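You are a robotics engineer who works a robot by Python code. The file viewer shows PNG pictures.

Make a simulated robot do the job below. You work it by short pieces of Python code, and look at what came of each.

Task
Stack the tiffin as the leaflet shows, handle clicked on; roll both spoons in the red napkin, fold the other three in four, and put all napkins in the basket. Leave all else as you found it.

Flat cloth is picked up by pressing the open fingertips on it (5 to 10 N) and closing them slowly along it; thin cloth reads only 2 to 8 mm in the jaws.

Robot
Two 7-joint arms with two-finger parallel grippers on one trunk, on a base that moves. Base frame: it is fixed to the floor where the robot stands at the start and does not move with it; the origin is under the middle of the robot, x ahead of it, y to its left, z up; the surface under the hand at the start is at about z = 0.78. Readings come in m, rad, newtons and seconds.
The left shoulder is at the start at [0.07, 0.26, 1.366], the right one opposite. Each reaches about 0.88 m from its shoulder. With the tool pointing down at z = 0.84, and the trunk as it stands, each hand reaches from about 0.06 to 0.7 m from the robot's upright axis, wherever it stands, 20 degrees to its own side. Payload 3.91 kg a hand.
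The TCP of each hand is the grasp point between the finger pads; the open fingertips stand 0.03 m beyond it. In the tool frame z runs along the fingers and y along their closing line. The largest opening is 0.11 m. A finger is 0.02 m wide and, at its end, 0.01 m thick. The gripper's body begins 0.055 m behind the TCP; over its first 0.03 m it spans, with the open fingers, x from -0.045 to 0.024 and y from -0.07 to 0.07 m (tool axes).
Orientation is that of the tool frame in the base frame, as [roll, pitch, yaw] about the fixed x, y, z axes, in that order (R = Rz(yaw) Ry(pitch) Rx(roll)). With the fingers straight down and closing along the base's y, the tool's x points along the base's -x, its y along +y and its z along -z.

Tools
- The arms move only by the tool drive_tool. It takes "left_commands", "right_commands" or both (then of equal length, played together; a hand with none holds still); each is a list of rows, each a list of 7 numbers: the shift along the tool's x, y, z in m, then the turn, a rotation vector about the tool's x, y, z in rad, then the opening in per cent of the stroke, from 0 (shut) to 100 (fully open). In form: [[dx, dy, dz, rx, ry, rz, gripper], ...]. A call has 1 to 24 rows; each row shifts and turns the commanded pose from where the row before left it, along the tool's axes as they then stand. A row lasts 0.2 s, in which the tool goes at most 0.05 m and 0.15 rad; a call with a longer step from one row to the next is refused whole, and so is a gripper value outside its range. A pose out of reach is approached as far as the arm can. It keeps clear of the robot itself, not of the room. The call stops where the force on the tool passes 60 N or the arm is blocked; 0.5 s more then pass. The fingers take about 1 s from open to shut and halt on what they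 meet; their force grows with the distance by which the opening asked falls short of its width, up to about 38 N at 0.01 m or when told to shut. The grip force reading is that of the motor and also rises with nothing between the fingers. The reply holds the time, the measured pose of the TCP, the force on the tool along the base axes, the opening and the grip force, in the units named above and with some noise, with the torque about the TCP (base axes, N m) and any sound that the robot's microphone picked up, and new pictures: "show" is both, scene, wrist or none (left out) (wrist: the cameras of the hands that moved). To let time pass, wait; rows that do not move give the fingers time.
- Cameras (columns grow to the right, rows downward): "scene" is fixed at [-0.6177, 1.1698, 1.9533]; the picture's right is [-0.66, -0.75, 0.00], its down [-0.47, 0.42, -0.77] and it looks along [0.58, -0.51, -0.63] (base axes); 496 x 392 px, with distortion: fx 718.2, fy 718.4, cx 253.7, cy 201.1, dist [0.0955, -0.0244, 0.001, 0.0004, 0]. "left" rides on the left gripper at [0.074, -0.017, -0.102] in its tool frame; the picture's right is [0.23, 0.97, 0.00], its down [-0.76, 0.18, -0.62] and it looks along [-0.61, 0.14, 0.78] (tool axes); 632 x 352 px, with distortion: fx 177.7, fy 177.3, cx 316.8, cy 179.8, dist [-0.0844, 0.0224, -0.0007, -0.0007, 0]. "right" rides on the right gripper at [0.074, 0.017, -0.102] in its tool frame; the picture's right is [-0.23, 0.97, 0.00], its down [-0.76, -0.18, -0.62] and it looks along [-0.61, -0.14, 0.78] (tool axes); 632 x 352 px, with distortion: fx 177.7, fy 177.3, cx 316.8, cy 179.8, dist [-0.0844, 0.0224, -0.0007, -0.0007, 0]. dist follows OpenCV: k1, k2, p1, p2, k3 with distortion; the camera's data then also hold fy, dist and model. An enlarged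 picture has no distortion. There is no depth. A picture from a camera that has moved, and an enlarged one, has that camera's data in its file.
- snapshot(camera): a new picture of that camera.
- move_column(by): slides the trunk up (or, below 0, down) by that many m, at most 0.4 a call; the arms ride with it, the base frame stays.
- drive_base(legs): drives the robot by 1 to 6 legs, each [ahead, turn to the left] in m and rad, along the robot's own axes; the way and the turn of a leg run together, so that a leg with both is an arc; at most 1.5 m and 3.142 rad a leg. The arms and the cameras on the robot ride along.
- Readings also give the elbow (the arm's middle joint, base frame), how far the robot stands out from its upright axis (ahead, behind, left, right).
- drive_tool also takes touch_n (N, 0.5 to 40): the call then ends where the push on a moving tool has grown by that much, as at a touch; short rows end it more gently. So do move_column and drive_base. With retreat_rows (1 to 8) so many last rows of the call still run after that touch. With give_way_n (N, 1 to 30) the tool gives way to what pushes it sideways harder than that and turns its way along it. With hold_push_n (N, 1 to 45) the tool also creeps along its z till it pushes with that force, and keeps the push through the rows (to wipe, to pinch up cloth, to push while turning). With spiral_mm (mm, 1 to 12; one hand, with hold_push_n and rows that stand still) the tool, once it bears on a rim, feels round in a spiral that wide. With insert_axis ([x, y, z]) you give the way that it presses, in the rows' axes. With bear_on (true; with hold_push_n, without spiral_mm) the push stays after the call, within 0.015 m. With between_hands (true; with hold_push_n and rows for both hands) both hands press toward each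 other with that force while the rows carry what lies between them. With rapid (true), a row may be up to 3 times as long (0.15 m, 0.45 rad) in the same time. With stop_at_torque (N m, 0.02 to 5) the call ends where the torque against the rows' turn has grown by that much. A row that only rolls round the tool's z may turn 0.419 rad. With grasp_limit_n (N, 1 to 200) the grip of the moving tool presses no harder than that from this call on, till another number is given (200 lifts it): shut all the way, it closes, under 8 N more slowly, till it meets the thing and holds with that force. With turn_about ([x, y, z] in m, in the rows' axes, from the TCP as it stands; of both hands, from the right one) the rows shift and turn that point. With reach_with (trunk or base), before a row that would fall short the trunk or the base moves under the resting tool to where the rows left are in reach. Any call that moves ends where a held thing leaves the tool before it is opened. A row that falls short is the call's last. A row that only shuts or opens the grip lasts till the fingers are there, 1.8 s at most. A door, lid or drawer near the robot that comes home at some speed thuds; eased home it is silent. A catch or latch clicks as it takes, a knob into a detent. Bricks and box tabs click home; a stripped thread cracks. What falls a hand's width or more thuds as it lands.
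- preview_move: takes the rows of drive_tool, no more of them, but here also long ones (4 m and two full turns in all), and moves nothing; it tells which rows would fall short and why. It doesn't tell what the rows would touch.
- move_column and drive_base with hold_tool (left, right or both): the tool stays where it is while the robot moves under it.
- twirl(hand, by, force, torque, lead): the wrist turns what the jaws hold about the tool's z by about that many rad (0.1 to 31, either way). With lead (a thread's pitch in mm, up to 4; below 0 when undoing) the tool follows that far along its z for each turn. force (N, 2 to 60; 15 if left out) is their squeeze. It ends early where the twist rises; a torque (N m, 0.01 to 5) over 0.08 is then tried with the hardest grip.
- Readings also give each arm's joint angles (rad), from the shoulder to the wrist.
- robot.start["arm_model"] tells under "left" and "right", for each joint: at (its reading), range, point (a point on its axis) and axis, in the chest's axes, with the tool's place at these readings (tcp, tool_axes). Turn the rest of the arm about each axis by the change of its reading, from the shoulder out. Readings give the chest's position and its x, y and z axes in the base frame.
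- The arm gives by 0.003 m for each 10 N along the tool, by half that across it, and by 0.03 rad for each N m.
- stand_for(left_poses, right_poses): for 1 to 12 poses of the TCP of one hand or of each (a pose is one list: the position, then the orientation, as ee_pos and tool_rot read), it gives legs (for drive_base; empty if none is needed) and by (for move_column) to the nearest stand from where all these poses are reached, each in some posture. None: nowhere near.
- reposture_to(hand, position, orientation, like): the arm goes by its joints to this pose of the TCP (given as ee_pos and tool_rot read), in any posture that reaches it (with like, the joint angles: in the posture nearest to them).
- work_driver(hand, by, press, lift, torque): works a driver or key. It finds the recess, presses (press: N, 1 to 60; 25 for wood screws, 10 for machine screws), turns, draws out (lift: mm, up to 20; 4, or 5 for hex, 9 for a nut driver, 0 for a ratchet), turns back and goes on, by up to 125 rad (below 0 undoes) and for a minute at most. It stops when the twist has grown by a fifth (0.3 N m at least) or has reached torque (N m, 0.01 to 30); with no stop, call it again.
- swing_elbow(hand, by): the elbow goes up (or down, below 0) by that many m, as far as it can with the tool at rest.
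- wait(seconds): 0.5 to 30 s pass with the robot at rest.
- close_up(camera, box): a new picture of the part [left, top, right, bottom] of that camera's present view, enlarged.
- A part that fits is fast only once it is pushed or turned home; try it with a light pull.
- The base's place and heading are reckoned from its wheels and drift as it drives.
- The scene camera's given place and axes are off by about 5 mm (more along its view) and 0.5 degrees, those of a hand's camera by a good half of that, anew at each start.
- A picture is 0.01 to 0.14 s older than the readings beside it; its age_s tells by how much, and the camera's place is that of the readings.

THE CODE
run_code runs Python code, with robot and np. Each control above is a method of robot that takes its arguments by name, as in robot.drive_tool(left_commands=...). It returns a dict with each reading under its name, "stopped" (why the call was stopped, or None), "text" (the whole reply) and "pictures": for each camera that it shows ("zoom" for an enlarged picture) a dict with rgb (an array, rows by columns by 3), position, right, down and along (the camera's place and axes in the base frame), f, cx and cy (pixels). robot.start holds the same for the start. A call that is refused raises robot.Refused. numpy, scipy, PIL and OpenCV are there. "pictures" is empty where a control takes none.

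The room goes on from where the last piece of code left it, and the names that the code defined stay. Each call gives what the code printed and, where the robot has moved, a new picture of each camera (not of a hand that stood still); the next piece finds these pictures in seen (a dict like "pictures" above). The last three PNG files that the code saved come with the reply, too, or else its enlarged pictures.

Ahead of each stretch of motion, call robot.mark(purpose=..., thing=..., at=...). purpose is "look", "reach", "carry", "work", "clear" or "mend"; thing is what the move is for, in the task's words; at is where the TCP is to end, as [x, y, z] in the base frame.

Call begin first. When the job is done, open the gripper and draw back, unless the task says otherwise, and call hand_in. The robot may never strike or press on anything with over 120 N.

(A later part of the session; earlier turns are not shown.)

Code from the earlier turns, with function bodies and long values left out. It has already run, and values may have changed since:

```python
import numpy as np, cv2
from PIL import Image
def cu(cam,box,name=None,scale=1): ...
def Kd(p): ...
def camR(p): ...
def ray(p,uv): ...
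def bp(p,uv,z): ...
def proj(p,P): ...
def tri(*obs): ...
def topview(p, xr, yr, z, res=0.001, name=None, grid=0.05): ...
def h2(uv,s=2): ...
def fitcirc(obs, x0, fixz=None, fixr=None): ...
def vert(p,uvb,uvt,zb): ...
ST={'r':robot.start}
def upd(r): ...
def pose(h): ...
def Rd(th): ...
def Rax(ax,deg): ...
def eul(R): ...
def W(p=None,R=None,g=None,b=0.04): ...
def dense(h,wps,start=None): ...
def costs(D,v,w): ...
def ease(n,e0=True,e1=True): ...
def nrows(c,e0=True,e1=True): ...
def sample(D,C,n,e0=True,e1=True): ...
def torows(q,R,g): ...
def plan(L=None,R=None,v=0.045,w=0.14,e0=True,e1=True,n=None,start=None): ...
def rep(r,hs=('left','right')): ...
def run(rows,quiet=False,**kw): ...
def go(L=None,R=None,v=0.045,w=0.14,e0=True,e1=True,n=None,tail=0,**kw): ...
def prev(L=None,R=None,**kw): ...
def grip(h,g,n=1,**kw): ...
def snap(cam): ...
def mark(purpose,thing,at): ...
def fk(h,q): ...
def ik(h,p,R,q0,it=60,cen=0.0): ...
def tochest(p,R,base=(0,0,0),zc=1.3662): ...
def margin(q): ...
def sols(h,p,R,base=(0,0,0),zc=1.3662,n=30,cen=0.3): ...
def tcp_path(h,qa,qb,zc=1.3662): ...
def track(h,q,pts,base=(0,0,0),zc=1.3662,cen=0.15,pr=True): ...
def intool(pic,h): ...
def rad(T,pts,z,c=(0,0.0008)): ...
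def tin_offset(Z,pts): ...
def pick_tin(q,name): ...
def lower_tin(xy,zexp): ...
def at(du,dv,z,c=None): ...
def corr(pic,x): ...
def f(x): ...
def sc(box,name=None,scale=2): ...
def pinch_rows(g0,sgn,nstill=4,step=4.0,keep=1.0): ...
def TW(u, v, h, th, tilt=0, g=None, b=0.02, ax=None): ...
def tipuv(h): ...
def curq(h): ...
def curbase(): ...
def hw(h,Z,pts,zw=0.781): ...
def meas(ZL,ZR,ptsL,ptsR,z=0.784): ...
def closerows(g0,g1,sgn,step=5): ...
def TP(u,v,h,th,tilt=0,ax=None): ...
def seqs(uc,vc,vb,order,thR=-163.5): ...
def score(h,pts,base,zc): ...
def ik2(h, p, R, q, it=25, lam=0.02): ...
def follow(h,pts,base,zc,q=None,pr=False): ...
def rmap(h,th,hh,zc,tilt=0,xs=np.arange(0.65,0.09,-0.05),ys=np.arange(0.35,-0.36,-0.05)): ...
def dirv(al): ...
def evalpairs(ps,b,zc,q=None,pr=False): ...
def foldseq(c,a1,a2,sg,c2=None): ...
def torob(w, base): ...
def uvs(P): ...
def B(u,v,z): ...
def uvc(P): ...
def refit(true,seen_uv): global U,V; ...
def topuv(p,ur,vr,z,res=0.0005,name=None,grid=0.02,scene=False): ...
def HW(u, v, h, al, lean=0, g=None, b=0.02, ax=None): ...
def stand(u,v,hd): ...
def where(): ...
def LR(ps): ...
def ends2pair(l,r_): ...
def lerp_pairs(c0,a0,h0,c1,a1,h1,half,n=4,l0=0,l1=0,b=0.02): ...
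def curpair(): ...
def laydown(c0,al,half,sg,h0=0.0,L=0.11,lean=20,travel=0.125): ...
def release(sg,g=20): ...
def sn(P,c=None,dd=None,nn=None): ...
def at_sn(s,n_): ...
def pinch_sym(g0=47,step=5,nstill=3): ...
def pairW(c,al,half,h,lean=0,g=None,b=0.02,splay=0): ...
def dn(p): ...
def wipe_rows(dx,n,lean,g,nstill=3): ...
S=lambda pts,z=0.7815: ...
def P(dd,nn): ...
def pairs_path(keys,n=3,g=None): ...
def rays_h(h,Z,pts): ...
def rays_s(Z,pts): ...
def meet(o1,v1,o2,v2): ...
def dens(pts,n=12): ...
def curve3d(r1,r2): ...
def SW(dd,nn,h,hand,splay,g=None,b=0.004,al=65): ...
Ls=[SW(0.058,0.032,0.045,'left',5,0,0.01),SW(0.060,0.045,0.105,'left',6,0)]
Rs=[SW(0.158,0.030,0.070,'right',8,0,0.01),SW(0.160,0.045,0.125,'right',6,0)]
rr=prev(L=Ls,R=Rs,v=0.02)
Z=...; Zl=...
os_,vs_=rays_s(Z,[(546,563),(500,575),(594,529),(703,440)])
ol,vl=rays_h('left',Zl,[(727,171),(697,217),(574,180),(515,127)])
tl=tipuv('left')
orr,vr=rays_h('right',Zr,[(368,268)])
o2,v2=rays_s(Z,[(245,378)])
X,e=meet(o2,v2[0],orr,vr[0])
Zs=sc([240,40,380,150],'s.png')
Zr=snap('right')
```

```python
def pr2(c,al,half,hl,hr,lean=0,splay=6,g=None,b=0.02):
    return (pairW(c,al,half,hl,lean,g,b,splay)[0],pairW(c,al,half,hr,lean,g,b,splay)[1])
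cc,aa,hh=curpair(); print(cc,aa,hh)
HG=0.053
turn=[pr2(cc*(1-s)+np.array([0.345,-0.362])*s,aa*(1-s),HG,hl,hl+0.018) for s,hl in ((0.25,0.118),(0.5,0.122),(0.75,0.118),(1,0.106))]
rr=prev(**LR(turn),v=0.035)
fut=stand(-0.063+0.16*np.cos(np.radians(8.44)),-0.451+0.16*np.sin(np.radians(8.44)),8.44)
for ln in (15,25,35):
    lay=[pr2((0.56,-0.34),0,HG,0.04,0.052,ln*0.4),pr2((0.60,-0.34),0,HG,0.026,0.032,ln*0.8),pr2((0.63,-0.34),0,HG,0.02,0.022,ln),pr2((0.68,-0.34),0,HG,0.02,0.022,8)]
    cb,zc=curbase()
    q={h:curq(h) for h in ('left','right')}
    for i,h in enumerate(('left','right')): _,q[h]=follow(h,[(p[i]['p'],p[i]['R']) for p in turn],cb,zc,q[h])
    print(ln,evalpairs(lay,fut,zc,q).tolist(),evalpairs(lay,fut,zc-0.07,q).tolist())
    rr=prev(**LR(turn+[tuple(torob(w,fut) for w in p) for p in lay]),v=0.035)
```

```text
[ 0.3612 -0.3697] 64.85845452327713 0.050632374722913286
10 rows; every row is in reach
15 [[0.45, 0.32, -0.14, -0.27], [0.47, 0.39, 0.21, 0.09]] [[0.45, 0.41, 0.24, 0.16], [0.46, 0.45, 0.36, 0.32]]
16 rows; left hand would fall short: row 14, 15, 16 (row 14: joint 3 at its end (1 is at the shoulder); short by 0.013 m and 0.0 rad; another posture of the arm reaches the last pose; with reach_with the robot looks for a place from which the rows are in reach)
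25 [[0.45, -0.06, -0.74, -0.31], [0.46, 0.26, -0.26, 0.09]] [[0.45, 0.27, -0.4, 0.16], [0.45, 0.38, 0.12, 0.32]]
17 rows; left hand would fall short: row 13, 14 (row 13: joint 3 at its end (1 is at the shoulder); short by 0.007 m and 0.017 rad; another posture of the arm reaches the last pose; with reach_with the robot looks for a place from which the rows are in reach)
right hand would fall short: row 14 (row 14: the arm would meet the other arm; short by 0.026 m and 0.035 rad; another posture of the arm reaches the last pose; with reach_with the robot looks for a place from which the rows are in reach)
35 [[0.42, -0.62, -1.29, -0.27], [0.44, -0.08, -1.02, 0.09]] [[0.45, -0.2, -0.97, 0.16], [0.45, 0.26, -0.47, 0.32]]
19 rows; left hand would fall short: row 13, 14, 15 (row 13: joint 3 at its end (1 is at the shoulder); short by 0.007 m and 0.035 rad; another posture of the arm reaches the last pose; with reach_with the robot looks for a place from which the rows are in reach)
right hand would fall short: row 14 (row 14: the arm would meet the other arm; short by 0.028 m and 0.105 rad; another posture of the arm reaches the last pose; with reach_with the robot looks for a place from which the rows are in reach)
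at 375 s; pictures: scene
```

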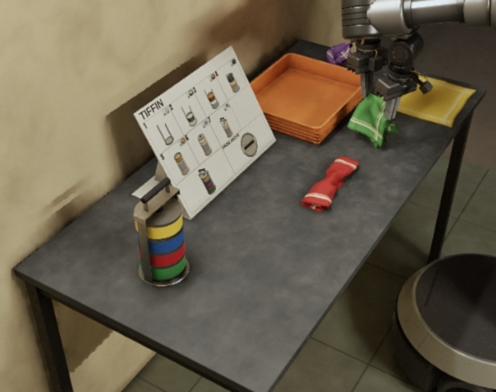

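```python
DZ=0.07; DR=0.20
turn=[pr2(cc*(1-s)+np.array([0.305,-0.369])*s,aa*(1-s),HG,hl,hl+0.018) for s,hl in ((0.25,0.135),(0.5,0.16),(0.75,0.172),(1,0.106+DZ))]
rr=prev(**LR(turn),v=0.035)
fut=stand(-0.063+DR*np.cos(np.radians(8.44)),-0.451+DR*np.sin(np.radians(8.44)),8.44)
def up(w,dz): return W(w['p']+np.array([0,0,dz]),w['R'],w['g'],w['b'])
for ln in (15,25,30):
    lay=[pr2((0.56,-0.34),0,HG,0.04,0.052,ln*0.4),pr2((0.60,-0.34),0,HG,0.026,0.032,ln*0.8),pr2((0.63,-0.34),0,HG,0.02,0.022,ln),pr2((0.68,-0.34),0,HG,0.02,0.022,8)]
    q={h:curq(h) for h in ('left','right')}
    for i,h in enumerate(('left','right')): _,q[h]=follow(h,[(p[i]['p'],p[i]['R']) for p in turn],cb,zc,q[h])
    print(ln,evalpairs(lay,fut,zc-DZ,q).tolist())
    rr=prev(**LR(turn+[tuple(up(torob(w,fut),DZ) for w in p) for p in lay]),v=0.035)
print([l for l in ST['r']['text'].split('\n') if l.startswith(('stands','trunk','chest','robot'))])
```

```text
10 rows; every row is in reach
15 [[0.45, 0.45, 0.37, 0.33], [0.46, 0.45, 0.44, 0.43]]
16 rows; every row is in reach
25 [[0.45, 0.38, 0.12, 0.33], [0.47, 0.45, 0.34, 0.43]]
17 rows; every row is in reach
30 [[0.45, 0.32, -0.3, 0.33], [0.48, 0.43, 0.26, 0.43]]
18 rows; left hand would fall short: row 14 (row 14: the arm can't take that pose from this posture; short by 0.007 m and 0.017 rad; another posture of the arm reaches the last pose; with reach_with the robot looks for a place from which the rows are in reach)
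['trunk travel left (down, up): [-0.877, 0.063]', 'robot x, y, heading: [0.0533, -0.4588, 0.462]', 'stands out: [0.56, 0.28, 0.34, 0.33]', 'chest position: [0.0537, -0.4594, 1.3663]', 'chest axes: [[0.8968, 0.4425, -0.0001], [-0.4425, 0.8968, 0.0002], [0.0002, -0.0001, 1.0]]']
at 375 s; pictures: scene
```

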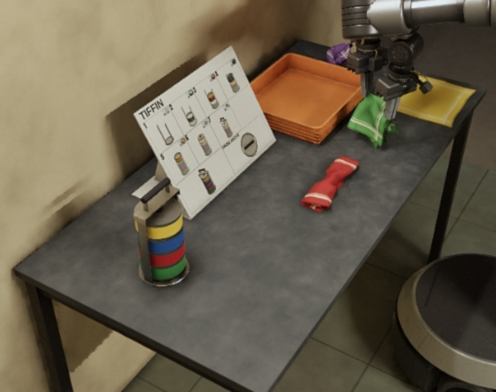

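```python
print(uvs(bp(Zs,h2([(252,720),(235,738)]),0.78)))
Zf=sc([100,20,340,240],'s.png')
for nm_,pt in (('leaflet BR',(252,720)),): pass
o,vv=rays_s(Zs,[(2,170)]); print(o,vv)
for v_ in (-0.05,-0.08,-0.1,-0.12): t=(v_-o[1])/vv[0,1]; print((o+t*vv[0]).round(3))
```

```text
[[ 0.596  -0.2079  0.78  ]
 [ 0.5952 -0.1929  0.78  ]]
[-0.2601  1.3046  1.9574] [[ 0.4786 -0.7413 -0.4706]]
[ 0.614 -0.05   1.097]
[ 0.634 -0.08   1.078]
[ 0.647 -0.1    1.066]
[ 0.66  -0.12   1.053]
at 375 s; pictures: s.png
```

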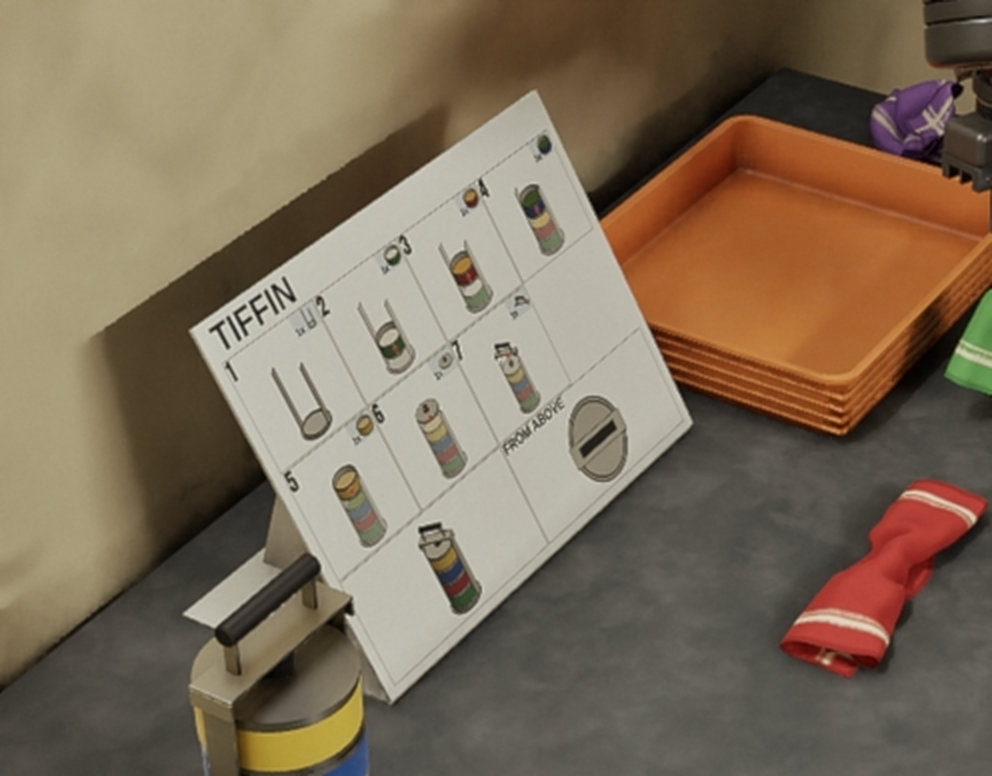

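```python
o,vv=rays_s(Zf,[(535,90)]); t=(-0.208-o[1])/vv[0,1]; print('leaflet top right',(o+t*vv[0]).round(3))
def after(legs):
    u,v,hd,_=where(); a=np.radians(hd)
    for s,t in legs:
        if abs(t)<1e-6: u+=s*np.cos(a); v+=s*np.sin(a)
        else: u+=s/t*(np.sin(a+t)-np.sin(a)); v-=s/t*(np.cos(a+t)-np.cos(a))
        a+=t
    return u,v,np.degrees(a)
legs=[[0.08,-0.19],[0.12,0]]
f3=after(legs); fut=stand(*f3); print(np.round(f3,3))
VG=-0.522
end=tuple(torob(w,fut) for w in pr2((0.503,VG),0,HG,0.106+DZ,0.124+DZ))
ce,ae,_=ends2pair(uvc(end[0]['p']+0.03*end[0]['R'][:,2])[0,:2],uvc(end[1]['p']+0.03*end[1]['R'][:,2])[0,:2]); print(ce,ae)
turn=[pr2(cc*(1-s**1.5)+ce*s**1.5,aa*(1-s)+ae*s,HG,hl,hl+0.018) for s,hl in ((0.25,0.135),(0.5,0.16),(0.75,0.172))]+[end]
rr=prev(**LR(turn),v=0.035)
for ln in (20,25):
    lay=[pr2((0.56,VG),0,HG,0.04,0.052,ln*0.4),pr2((0.60,VG),0,HG,0.026,0.032,ln*0.8),pr2((0.63,VG),0,HG,0.02,0.022,ln),pr2((0.68,VG),0,HG,0.02,0.022,8)]
    q={h:curq(h) for h in ('left','right')}
    for i,h in enumerate(('left','right')): _,q[h]=follow(h,[(p[i]['p'],p[i]['R']) for p in turn],cb,zc,q[h])
    print(ln,evalpairs(lay,fut,zc-DZ,q).tolist())
    rr=prev(**LR(turn+[tuple(up(torob(w,fut),DZ) for w in p) for p in lay]),v=0.035)
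```

```text
leaflet top right [ 0.745 -0.208  1.046]
[ 0.137 -0.452 -2.446]
[ 0.3102 -0.451 ] 10.886387291947242
9 rows; every row is in reach
20 [[0.43, 0.36, 0.25, 0.28], [0.47, 0.45, 0.41, 0.45]]
15 rows; every row is in reach
25 [[0.43, 0.32, 0.16, 0.28], [0.47, 0.44, 0.34, 0.45]]
16 rows; every row is in reach
at 375 s; pictures: scene
```

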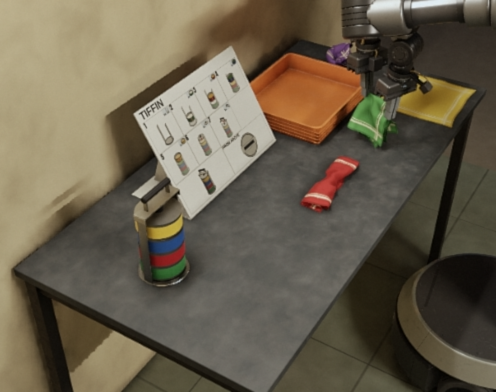

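```python
mark('carry','green napkin',pr2((0.63,VG),0,HG,0.02,0.022,25)[0]['p'])
r=go(**LR(turn),v=0.035,quiet=True)
if not r['stopped']:
    r=upd(robot.move_column(by=-DZ)); rep(r)
print(where(),tipuv('left'),tipuv('right'))
Z=sc([340,70,460,165],'s.png')
Zl=cu('left',[200,60,440,195],'l.png',2)
Zr=cu('right',[200,60,440,195],'r.png',2)
```

```text
t 379.1 stopped: None
  left [ 0.3821 -0.2958  0.9161] th 119.1 zax [ 0.051 -0.091 -0.994] F [-0.1, -0.3, -0.1] M [-0.01, -0.05, 0.02] w 0.0029 gf 19.9 q [1.508, 0.002, -1.965, 1.957, -1.126, -0.243, 1.958] el [0.352, -0.053, 1.264]
  right [ 0.4344 -0.3944  0.9344] th -61.3 zax [-0.044  0.093 -0.995] F [0.2, 0.2, -0.3] M [0.04, 0.05, 0.0] w 0.0018 gf 15.2 q [1.504, 0.323, -1.913, 2.185, -1.201, -0.284, 1.768] el [0.601, -0.582, 1.265]
  TEXT: stops so far: 1
[-0.063 -0.451  8.44   1.299] [ 0.3006 -0.3992  0.1063] [ 0.3192 -0.503   0.1246]
at 380 s; pictures: scene, right, left, s.png, l.png, r.png
```

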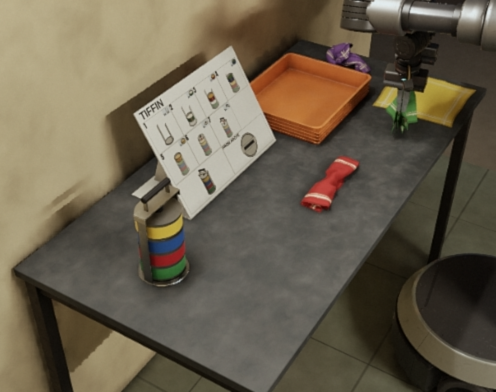

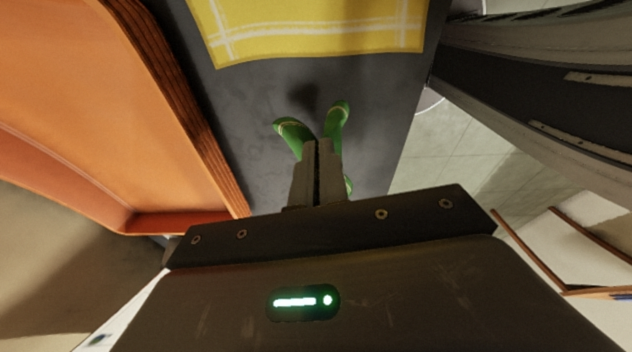

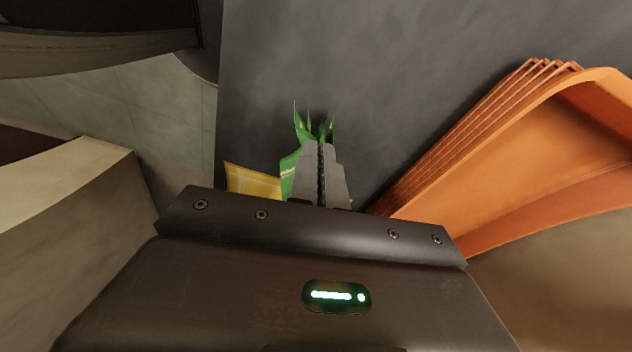

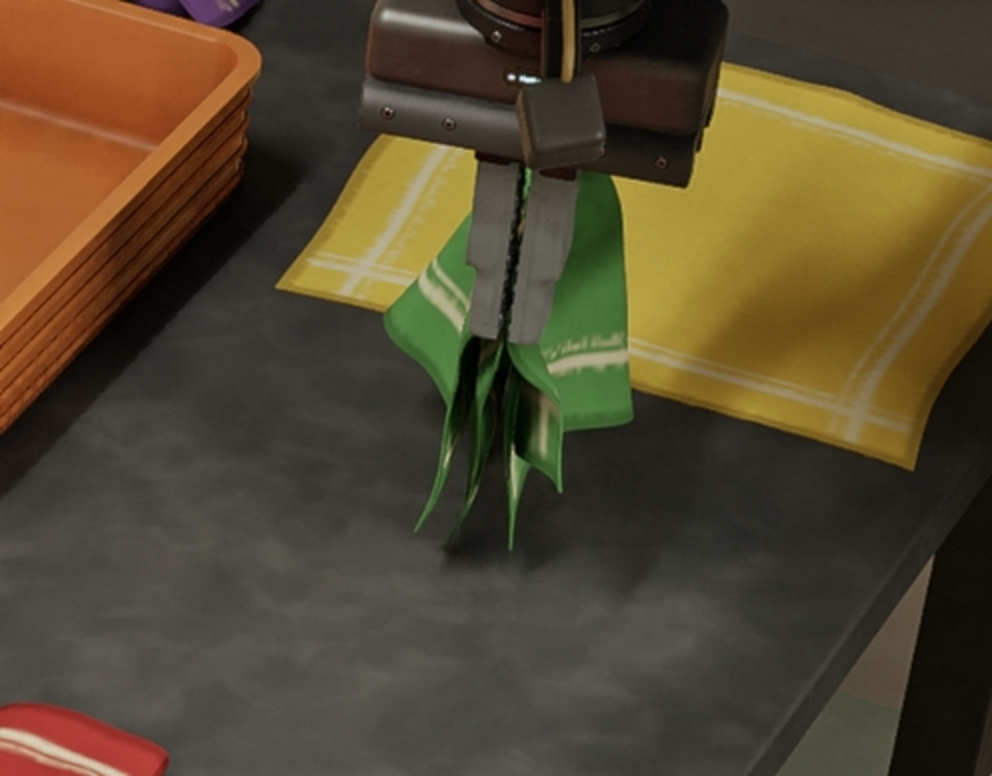

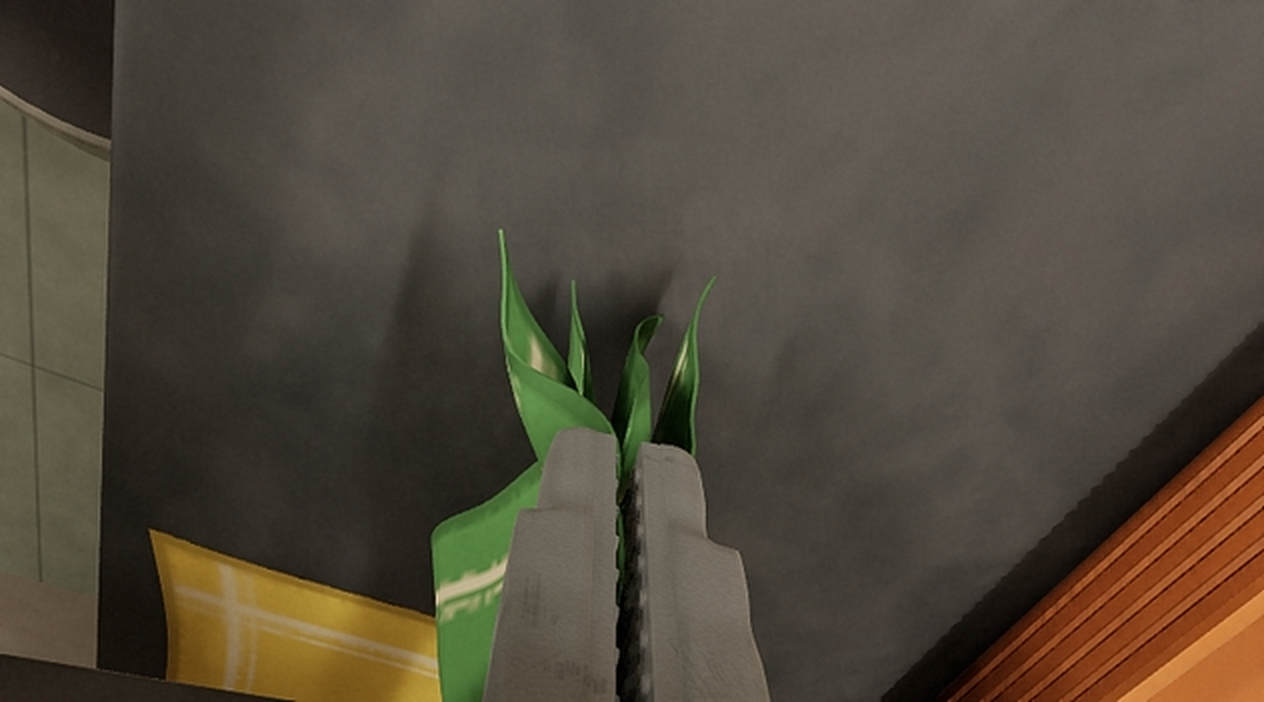

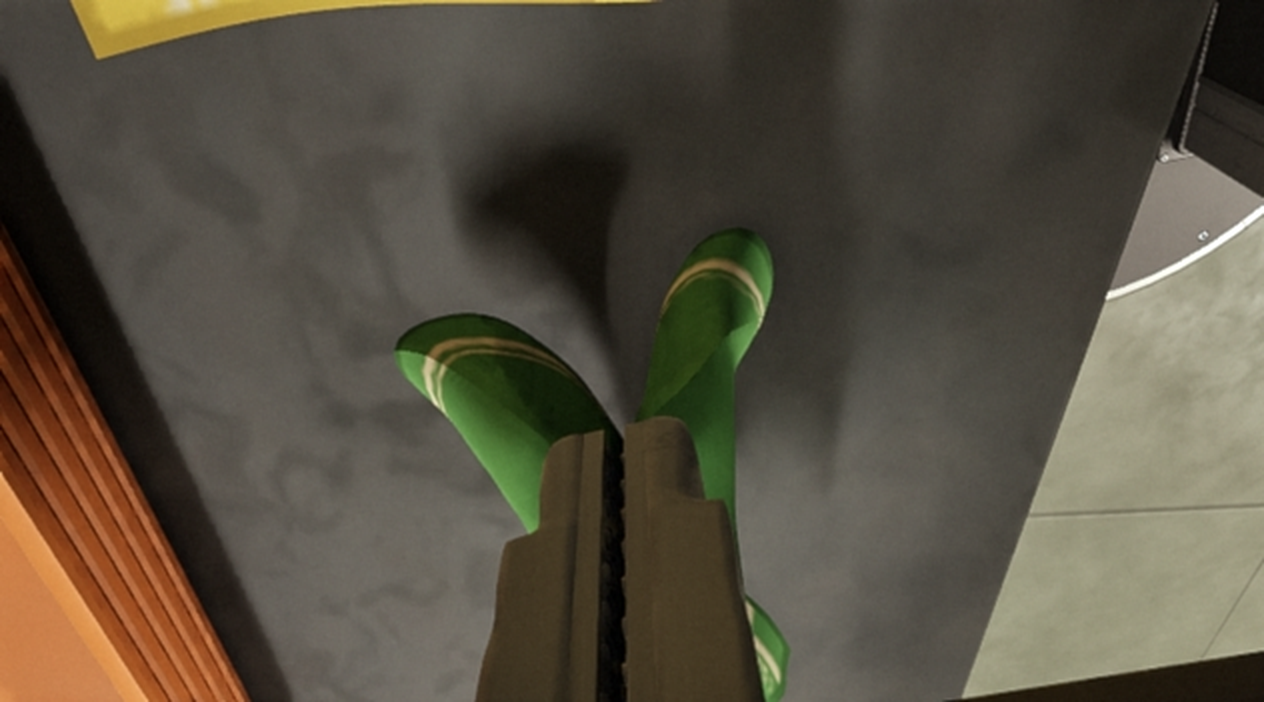

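```python
l=snap('left'); r_=snap('right')
Image.fromarray(np.vstack([l['rgb'],r_['rgb']])).resize((1264,1408),Image.LANCZOS).save('h.png')
cb,zc=curbase()
def rob2w(x,y,z): a=cb[2]; return np.array([cb[0]+x*np.cos(a)-y*np.sin(a),cb[1]+x*np.sin(a)+y*np.cos(a),z])
im=np.ascontiguousarray(np.array(Image.fromarray(r_['rgb']).resize((1264,704),Image.LANCZOS)))
for x,col in ((-0.08,(255,0,0)),(0.0,(0,255,0)),(0.03,(0,128,255))):
    for y in (0.06,-0.06):
        pts=proj(r_,[rob2w(x,y,z) for z in np.arange(0.3,1.25,0.05)])*2
        for k,p_ in enumerate(pts):
            if p_[0]>-100: cv2.circle(im,(int(p_[0]),int(p_[1])),5 if k==10 else 2,col,-1)
Image.fromarray(im).save('r.png')
```

```text
Traceback (most recent call last):
  File "code188", line 10, in <module>
    if p_[0]>-100: cv2.circle(im,(int(p_[0]),int(p_[1])),5 if k==10 else 2,col,-1)
                   ~~~~~~~~~~^^^^^^^^^^^^^^^^^^^^^^^^^^^^^^^^^^^^^^^^^^^^^^^^^^^^^
cv2.error: OpenCV(4.12.0) :-1: error: (-5:Bad argument) in function 'circle'
> Overload resolution failed:
>  - Can't parse 'center'. Sequence item with index 0 has a wrong type
>  - Can't parse 'center'. Sequence item with index 0 has a wrong type
at 380 s; pictures: h.png
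```

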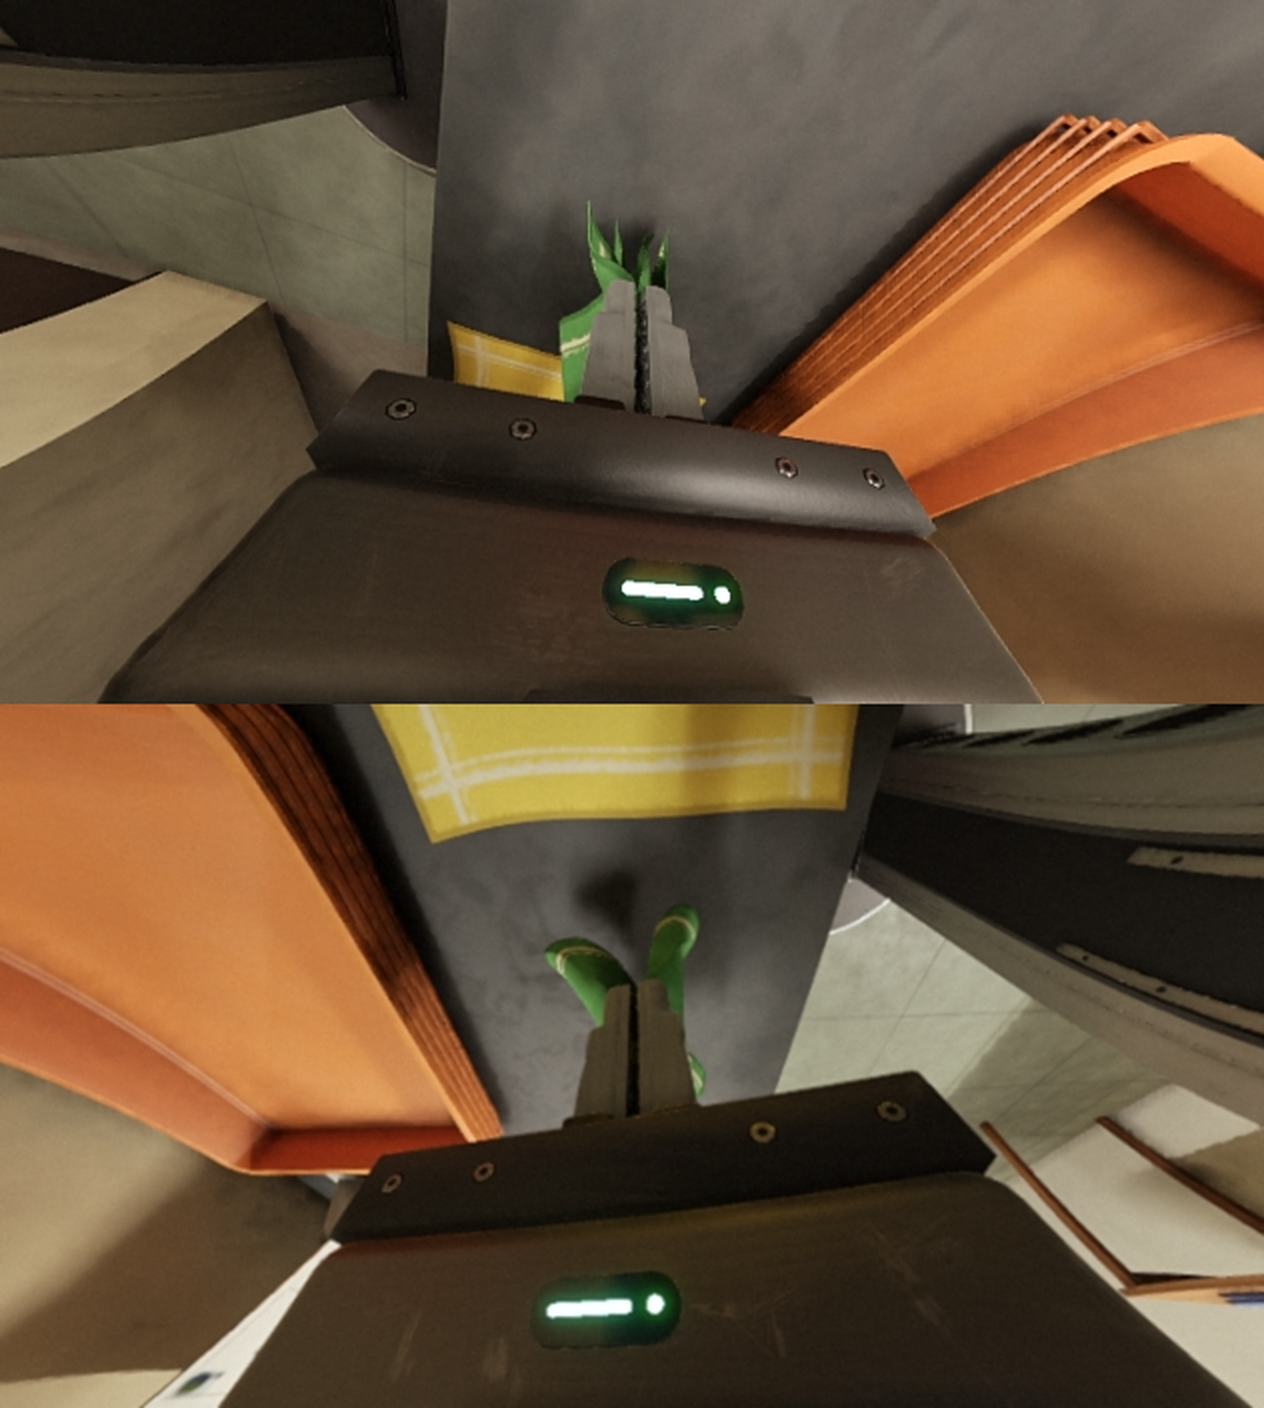

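```python
def azi(pic,pts):
    v=ray(pic,np.array(pts)/2.0); a=cb[2]; Rr=np.array([[np.cos(a),np.sin(a)],[-np.sin(a),np.cos(a)]])
    o=Rr@(np.array(pic['position'][:2])-cb[:2]); w=v[:,:2]@Rr.T
    return o,w/np.linalg.norm(w,axis=1,keepdims=True)
o1,w1=azi(r_,[(1000,243),(1200,350),(1000,108),(1200,133)]); o2,w2=azi(l,[(100,57),(300,62)])
print(o1,w1,o2,w2)
for k in (0,2):
    t=np.linalg.solve(np.c_[w1[k],-w2[0]],o2-o1); print(k,o1+t[0]*w1[k])
```

```text
[ 0.3569 -0.1943] [[-0.8477  0.5304]
 [-0.8455  0.534 ]
 [-0.9513  0.3083]
 [-0.9502  0.3116]] [0.3462 0.0849] [[-0.9494 -0.3141]
 [-0.9476 -0.3194]]
0 [ 0.0614 -0.0094]
2 [-0.0747 -0.0544]
at 380 s; pictures: none, as the robot has not moved
```

```python
r=upd(robot.drive_base(legs=legs)); rep(r)
print(where(),tipuv('left'),tipuv('right'))
Z=sc([300,50,420,145],'s.png')
Zl=cu('left',[160,40,480,220],'l.png',2)
Zr=cu('right',[160,40,480,220],'r.png',2)
```

```text
t 382.9 stopped: None
  left [ 0.5977 -0.3012  0.9163] th 107.7 zax [ 0.031 -0.101 -0.994] F [-0.4, -0.3, 0.1] M [0.03, -0.07, 0.02] w 0.0029 gf 19.4 q [1.506, 0.005, -1.965, 1.957, -1.124, -0.243, 1.95] el [0.615, -0.056, 1.263]
  right [ 0.6305 -0.4077  0.9348] th -72.3 zax [-0.025  0.1   -0.995] F [-0.3, -0.1, -0.1] M [0.03, -0.03, -0.01] w 0.0018 gf 14.9 q [1.504, 0.321, -1.911, 2.183, -1.203, -0.284, 1.768] el [0.759, -0.623, 1.265]
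  TEXT: stops so far: 1
[ 0.136 -0.452 -2.58   1.299] [ 0.5035 -0.4705  0.1065] [ 0.5024 -0.5756  0.125 ]
at 383 s; pictures: scene, right, left, s.png, l.png, r.png
```

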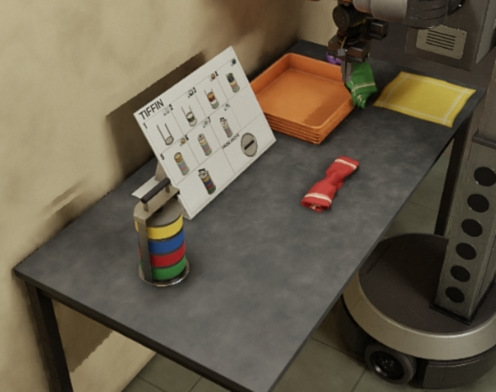

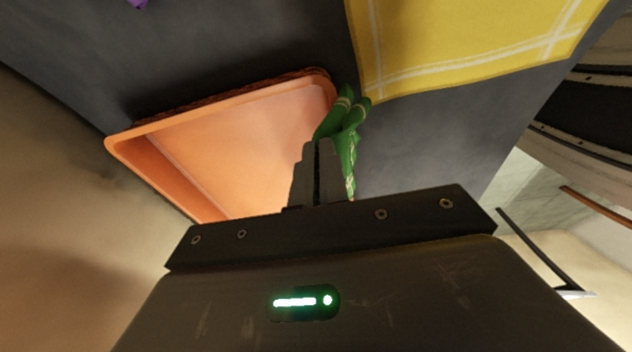

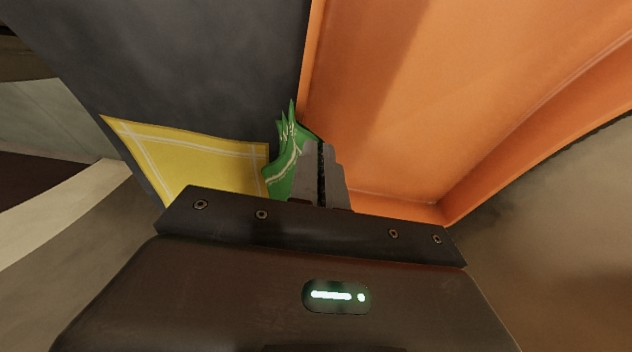

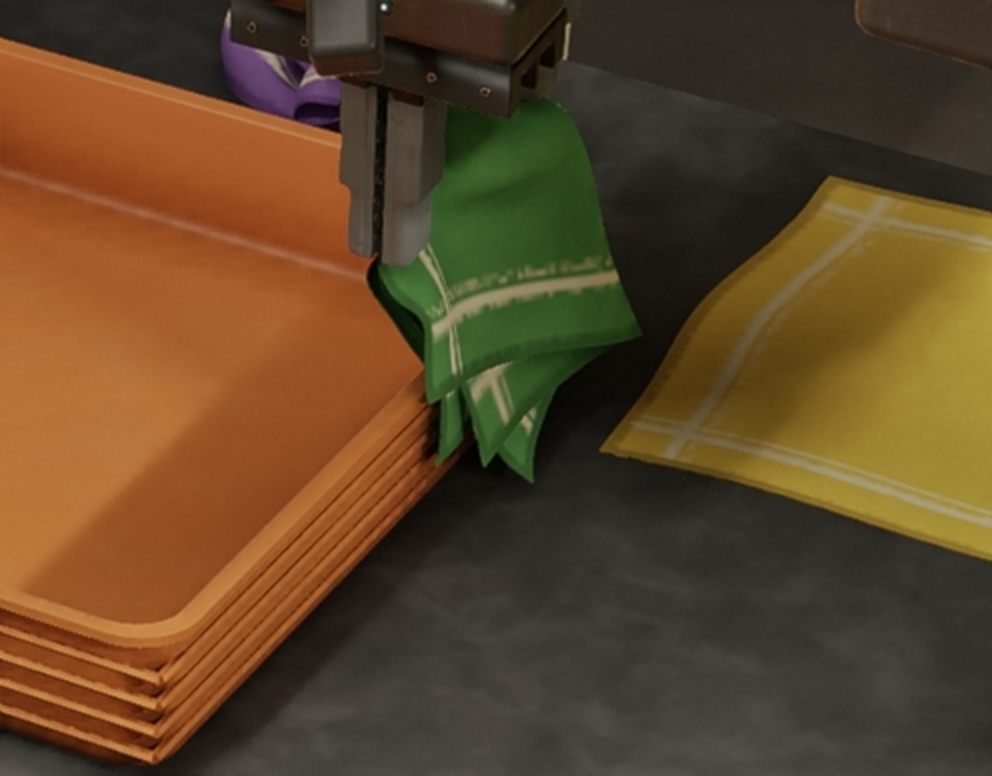

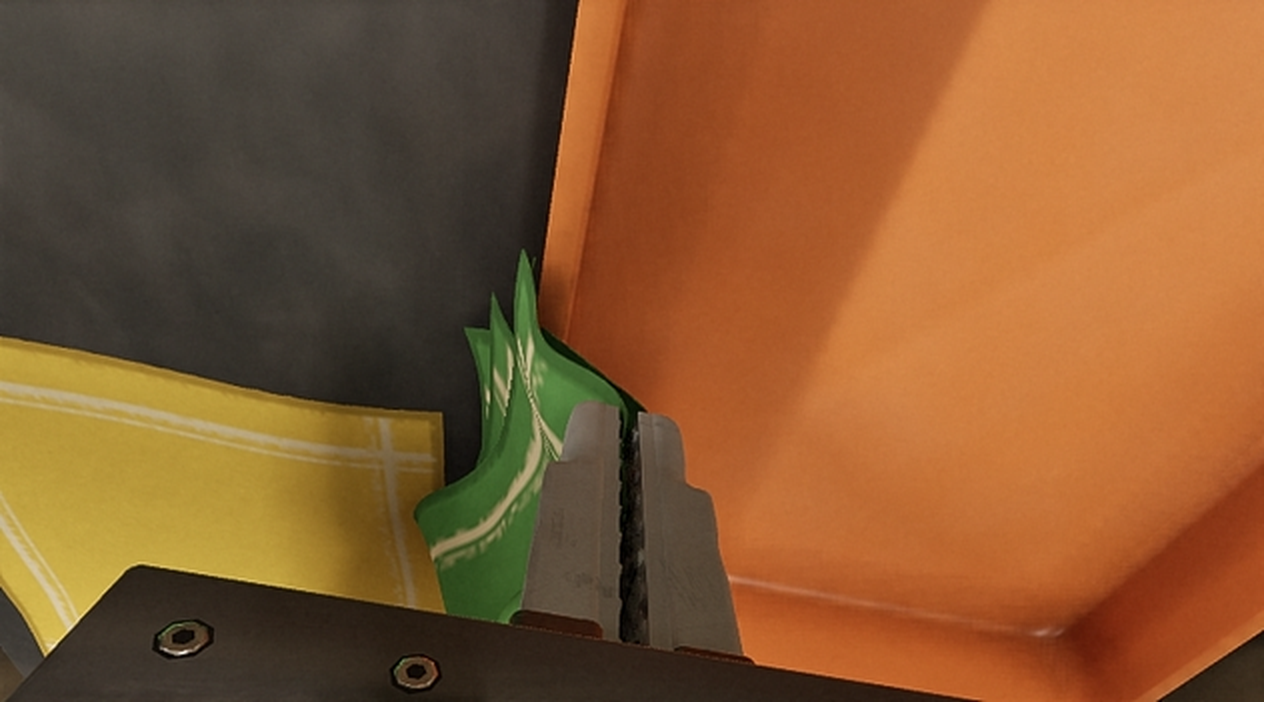

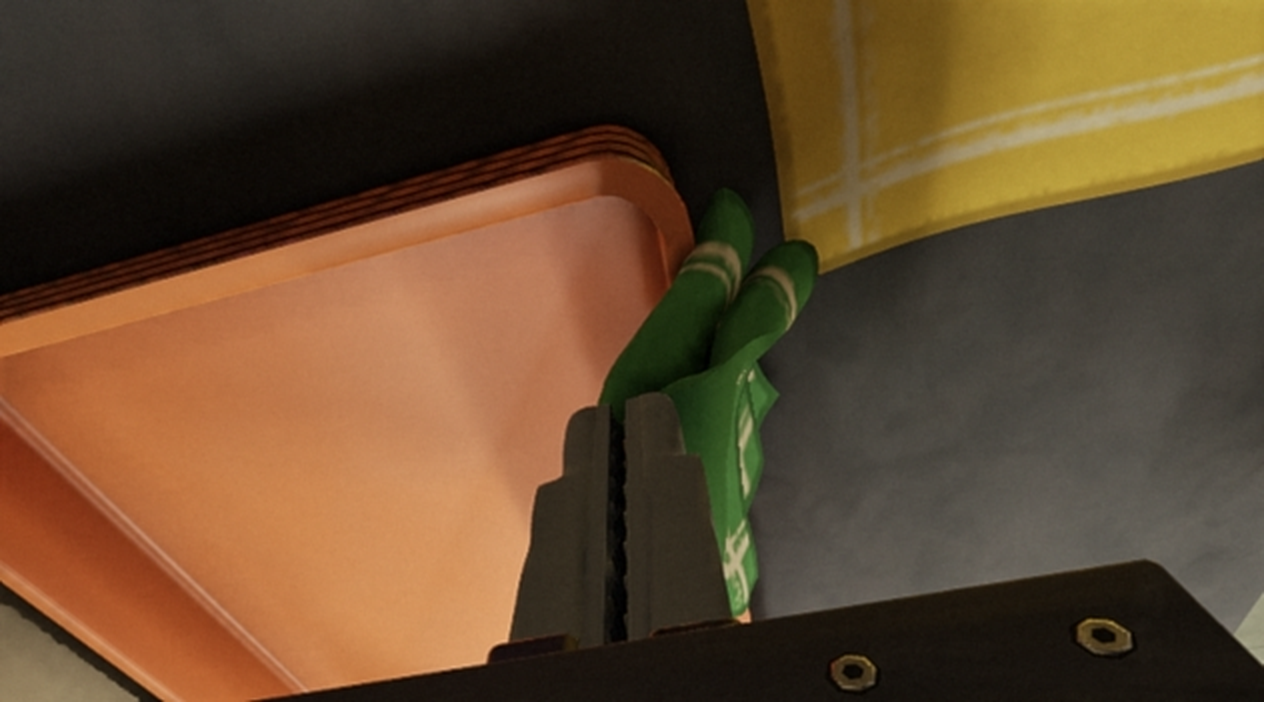

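```python
print('yellow FL',hw('left',Zl,[(443,412)],0.7815))
Zl2=cu('left',[80,90,160,140],'l.png',2)
print('rim right inner',hw('right',Zr,[(0,355),(300,275),(590,200)],0.84).round(4).tolist())
print('rim right outer',hw('right',Zr,[(0,322),(300,240),(590,158)],0.84).round(4).tolist())
print('rim near outer',hw('left',Zl,[(580,0),(543,270)],0.84).round(4).tolist())
print('floor edges',hw('left',Zl,[(750,583),(1040,634)],0.787).round(4).tolist(),hw('right',Zr,[(0,405),(300,690)],0.787).round(4).tolist())
print('yellow FL scene',uvs(bp(Z,h2([(599,451),(829,177)]),0.7815)))
```

```text
yellow FL [[ 0.4425 -0.5442  0.7815]]
rim right inner [[0.6956, -0.6102, 0.84], [0.5907, -0.6104, 0.84], [0.5042, -0.6101, 0.84]]
rim right outer [[0.6862, -0.619, 0.84], [0.5853, -0.619, 0.84], [0.5016, -0.6196, 0.84]]
rim near outer [[0.4773, -0.3978, 0.84], [0.4778, -0.4529, 0.84]]
floor edges [[0.6009, -0.6054, 0.787], [0.7676, -0.6041, 0.787]] [[0.7744, -0.5771, 0.787], [0.7739, -0.3524, 0.787]]
yellow FL scene [[ 0.442  -0.5435  0.7815]
 [ 0.452  -0.7918  0.7815]]
at 383 s; pictures: l.png
```

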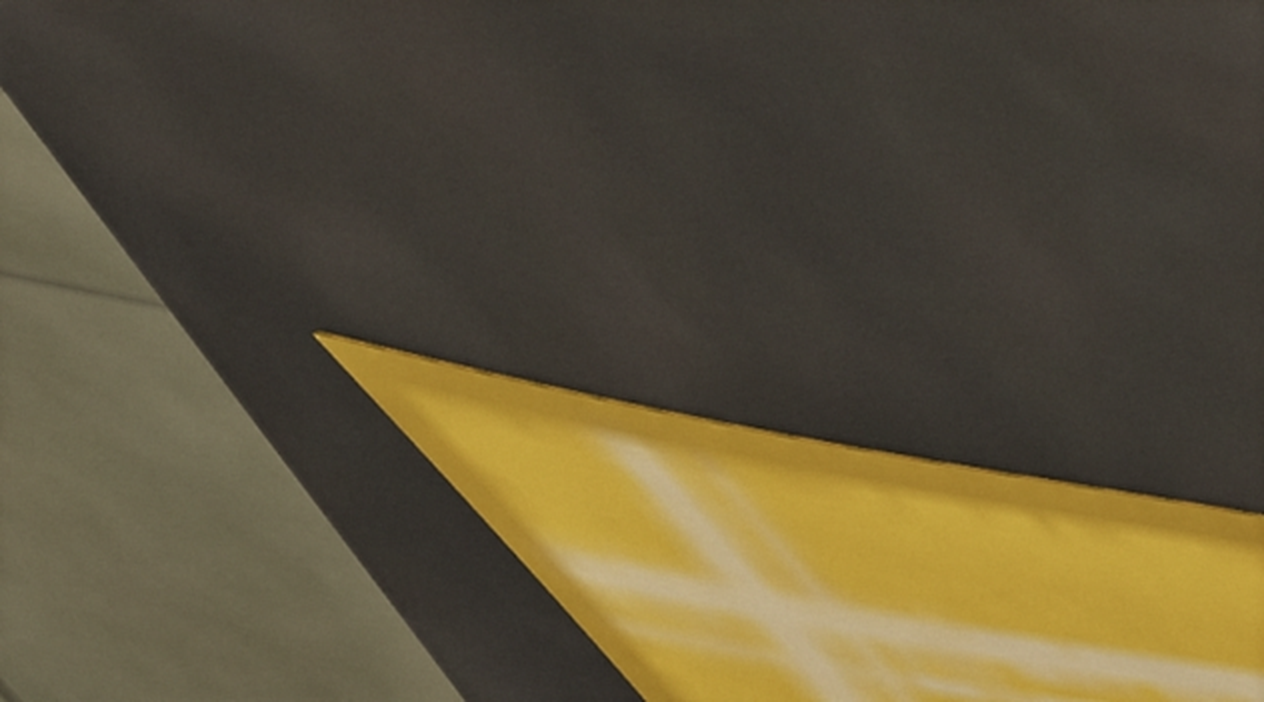

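```python
lay=[pr2((0.535,VG),0,HG,0.075,0.09,4,b=0.015),pr2((0.565,VG),0,HG,0.042,0.052,11,b=0.015),pr2((0.60,VG),0,HG,0.028,0.033,20,b=0.015),pr2((0.63,VG),0,HG,0.022,0.024,25)]
rr=prev(**LR(lay),v=0.02)
if 'fall short' not in rr['text']:
    r=go(**LR(lay),v=0.02)
    print(tipuv('left'),tipuv('right'))
    Z=sc([270,45,380,130],'s.png')
    Zl=cu('left',[160,40,480,220],'l.png',2)
    Zr=cu('right',[160,40,480,220],'r.png',2)
```

```text
11 rows; every row is in reach
t 386.4 stopped: None
  left [ 0.7313 -0.2569  0.8279] th 110.3 zax [-0.368 -0.231 -0.9  ] F [-0.6, -0.1, 0.0] M [-0.03, -0.11, 0.04] w 0.0029 gf 19.0 q [1.319, -0.237, -2.278, 0.656, -1.068, 0.761, 1.093] el [0.608, -0.146, 1.19]
  right [ 0.7657 -0.3636  0.8301] th -74.5 zax [-0.433 -0.03  -0.901] F [-0.1, -0.1, 0.1] M [0.08, 0.0, -0.05] w 0.0018 gf 15.0 q [1.332, -0.024, -2.136, 0.803, -1.211, 0.595, 0.843] el [0.722, -0.502, 1.194]
  TEXT: left joints allow a turn about the tool's z of: [4.538, -0.524] | right joints allow a turn about the tool's z of: [2.269, -4.189] | stops so far: 1
[ 0.6317 -0.4692  0.0209] [ 0.6318 -0.575   0.0231]
at 386 s; pictures: scene, right, left, s.png, l.png, r.png
```

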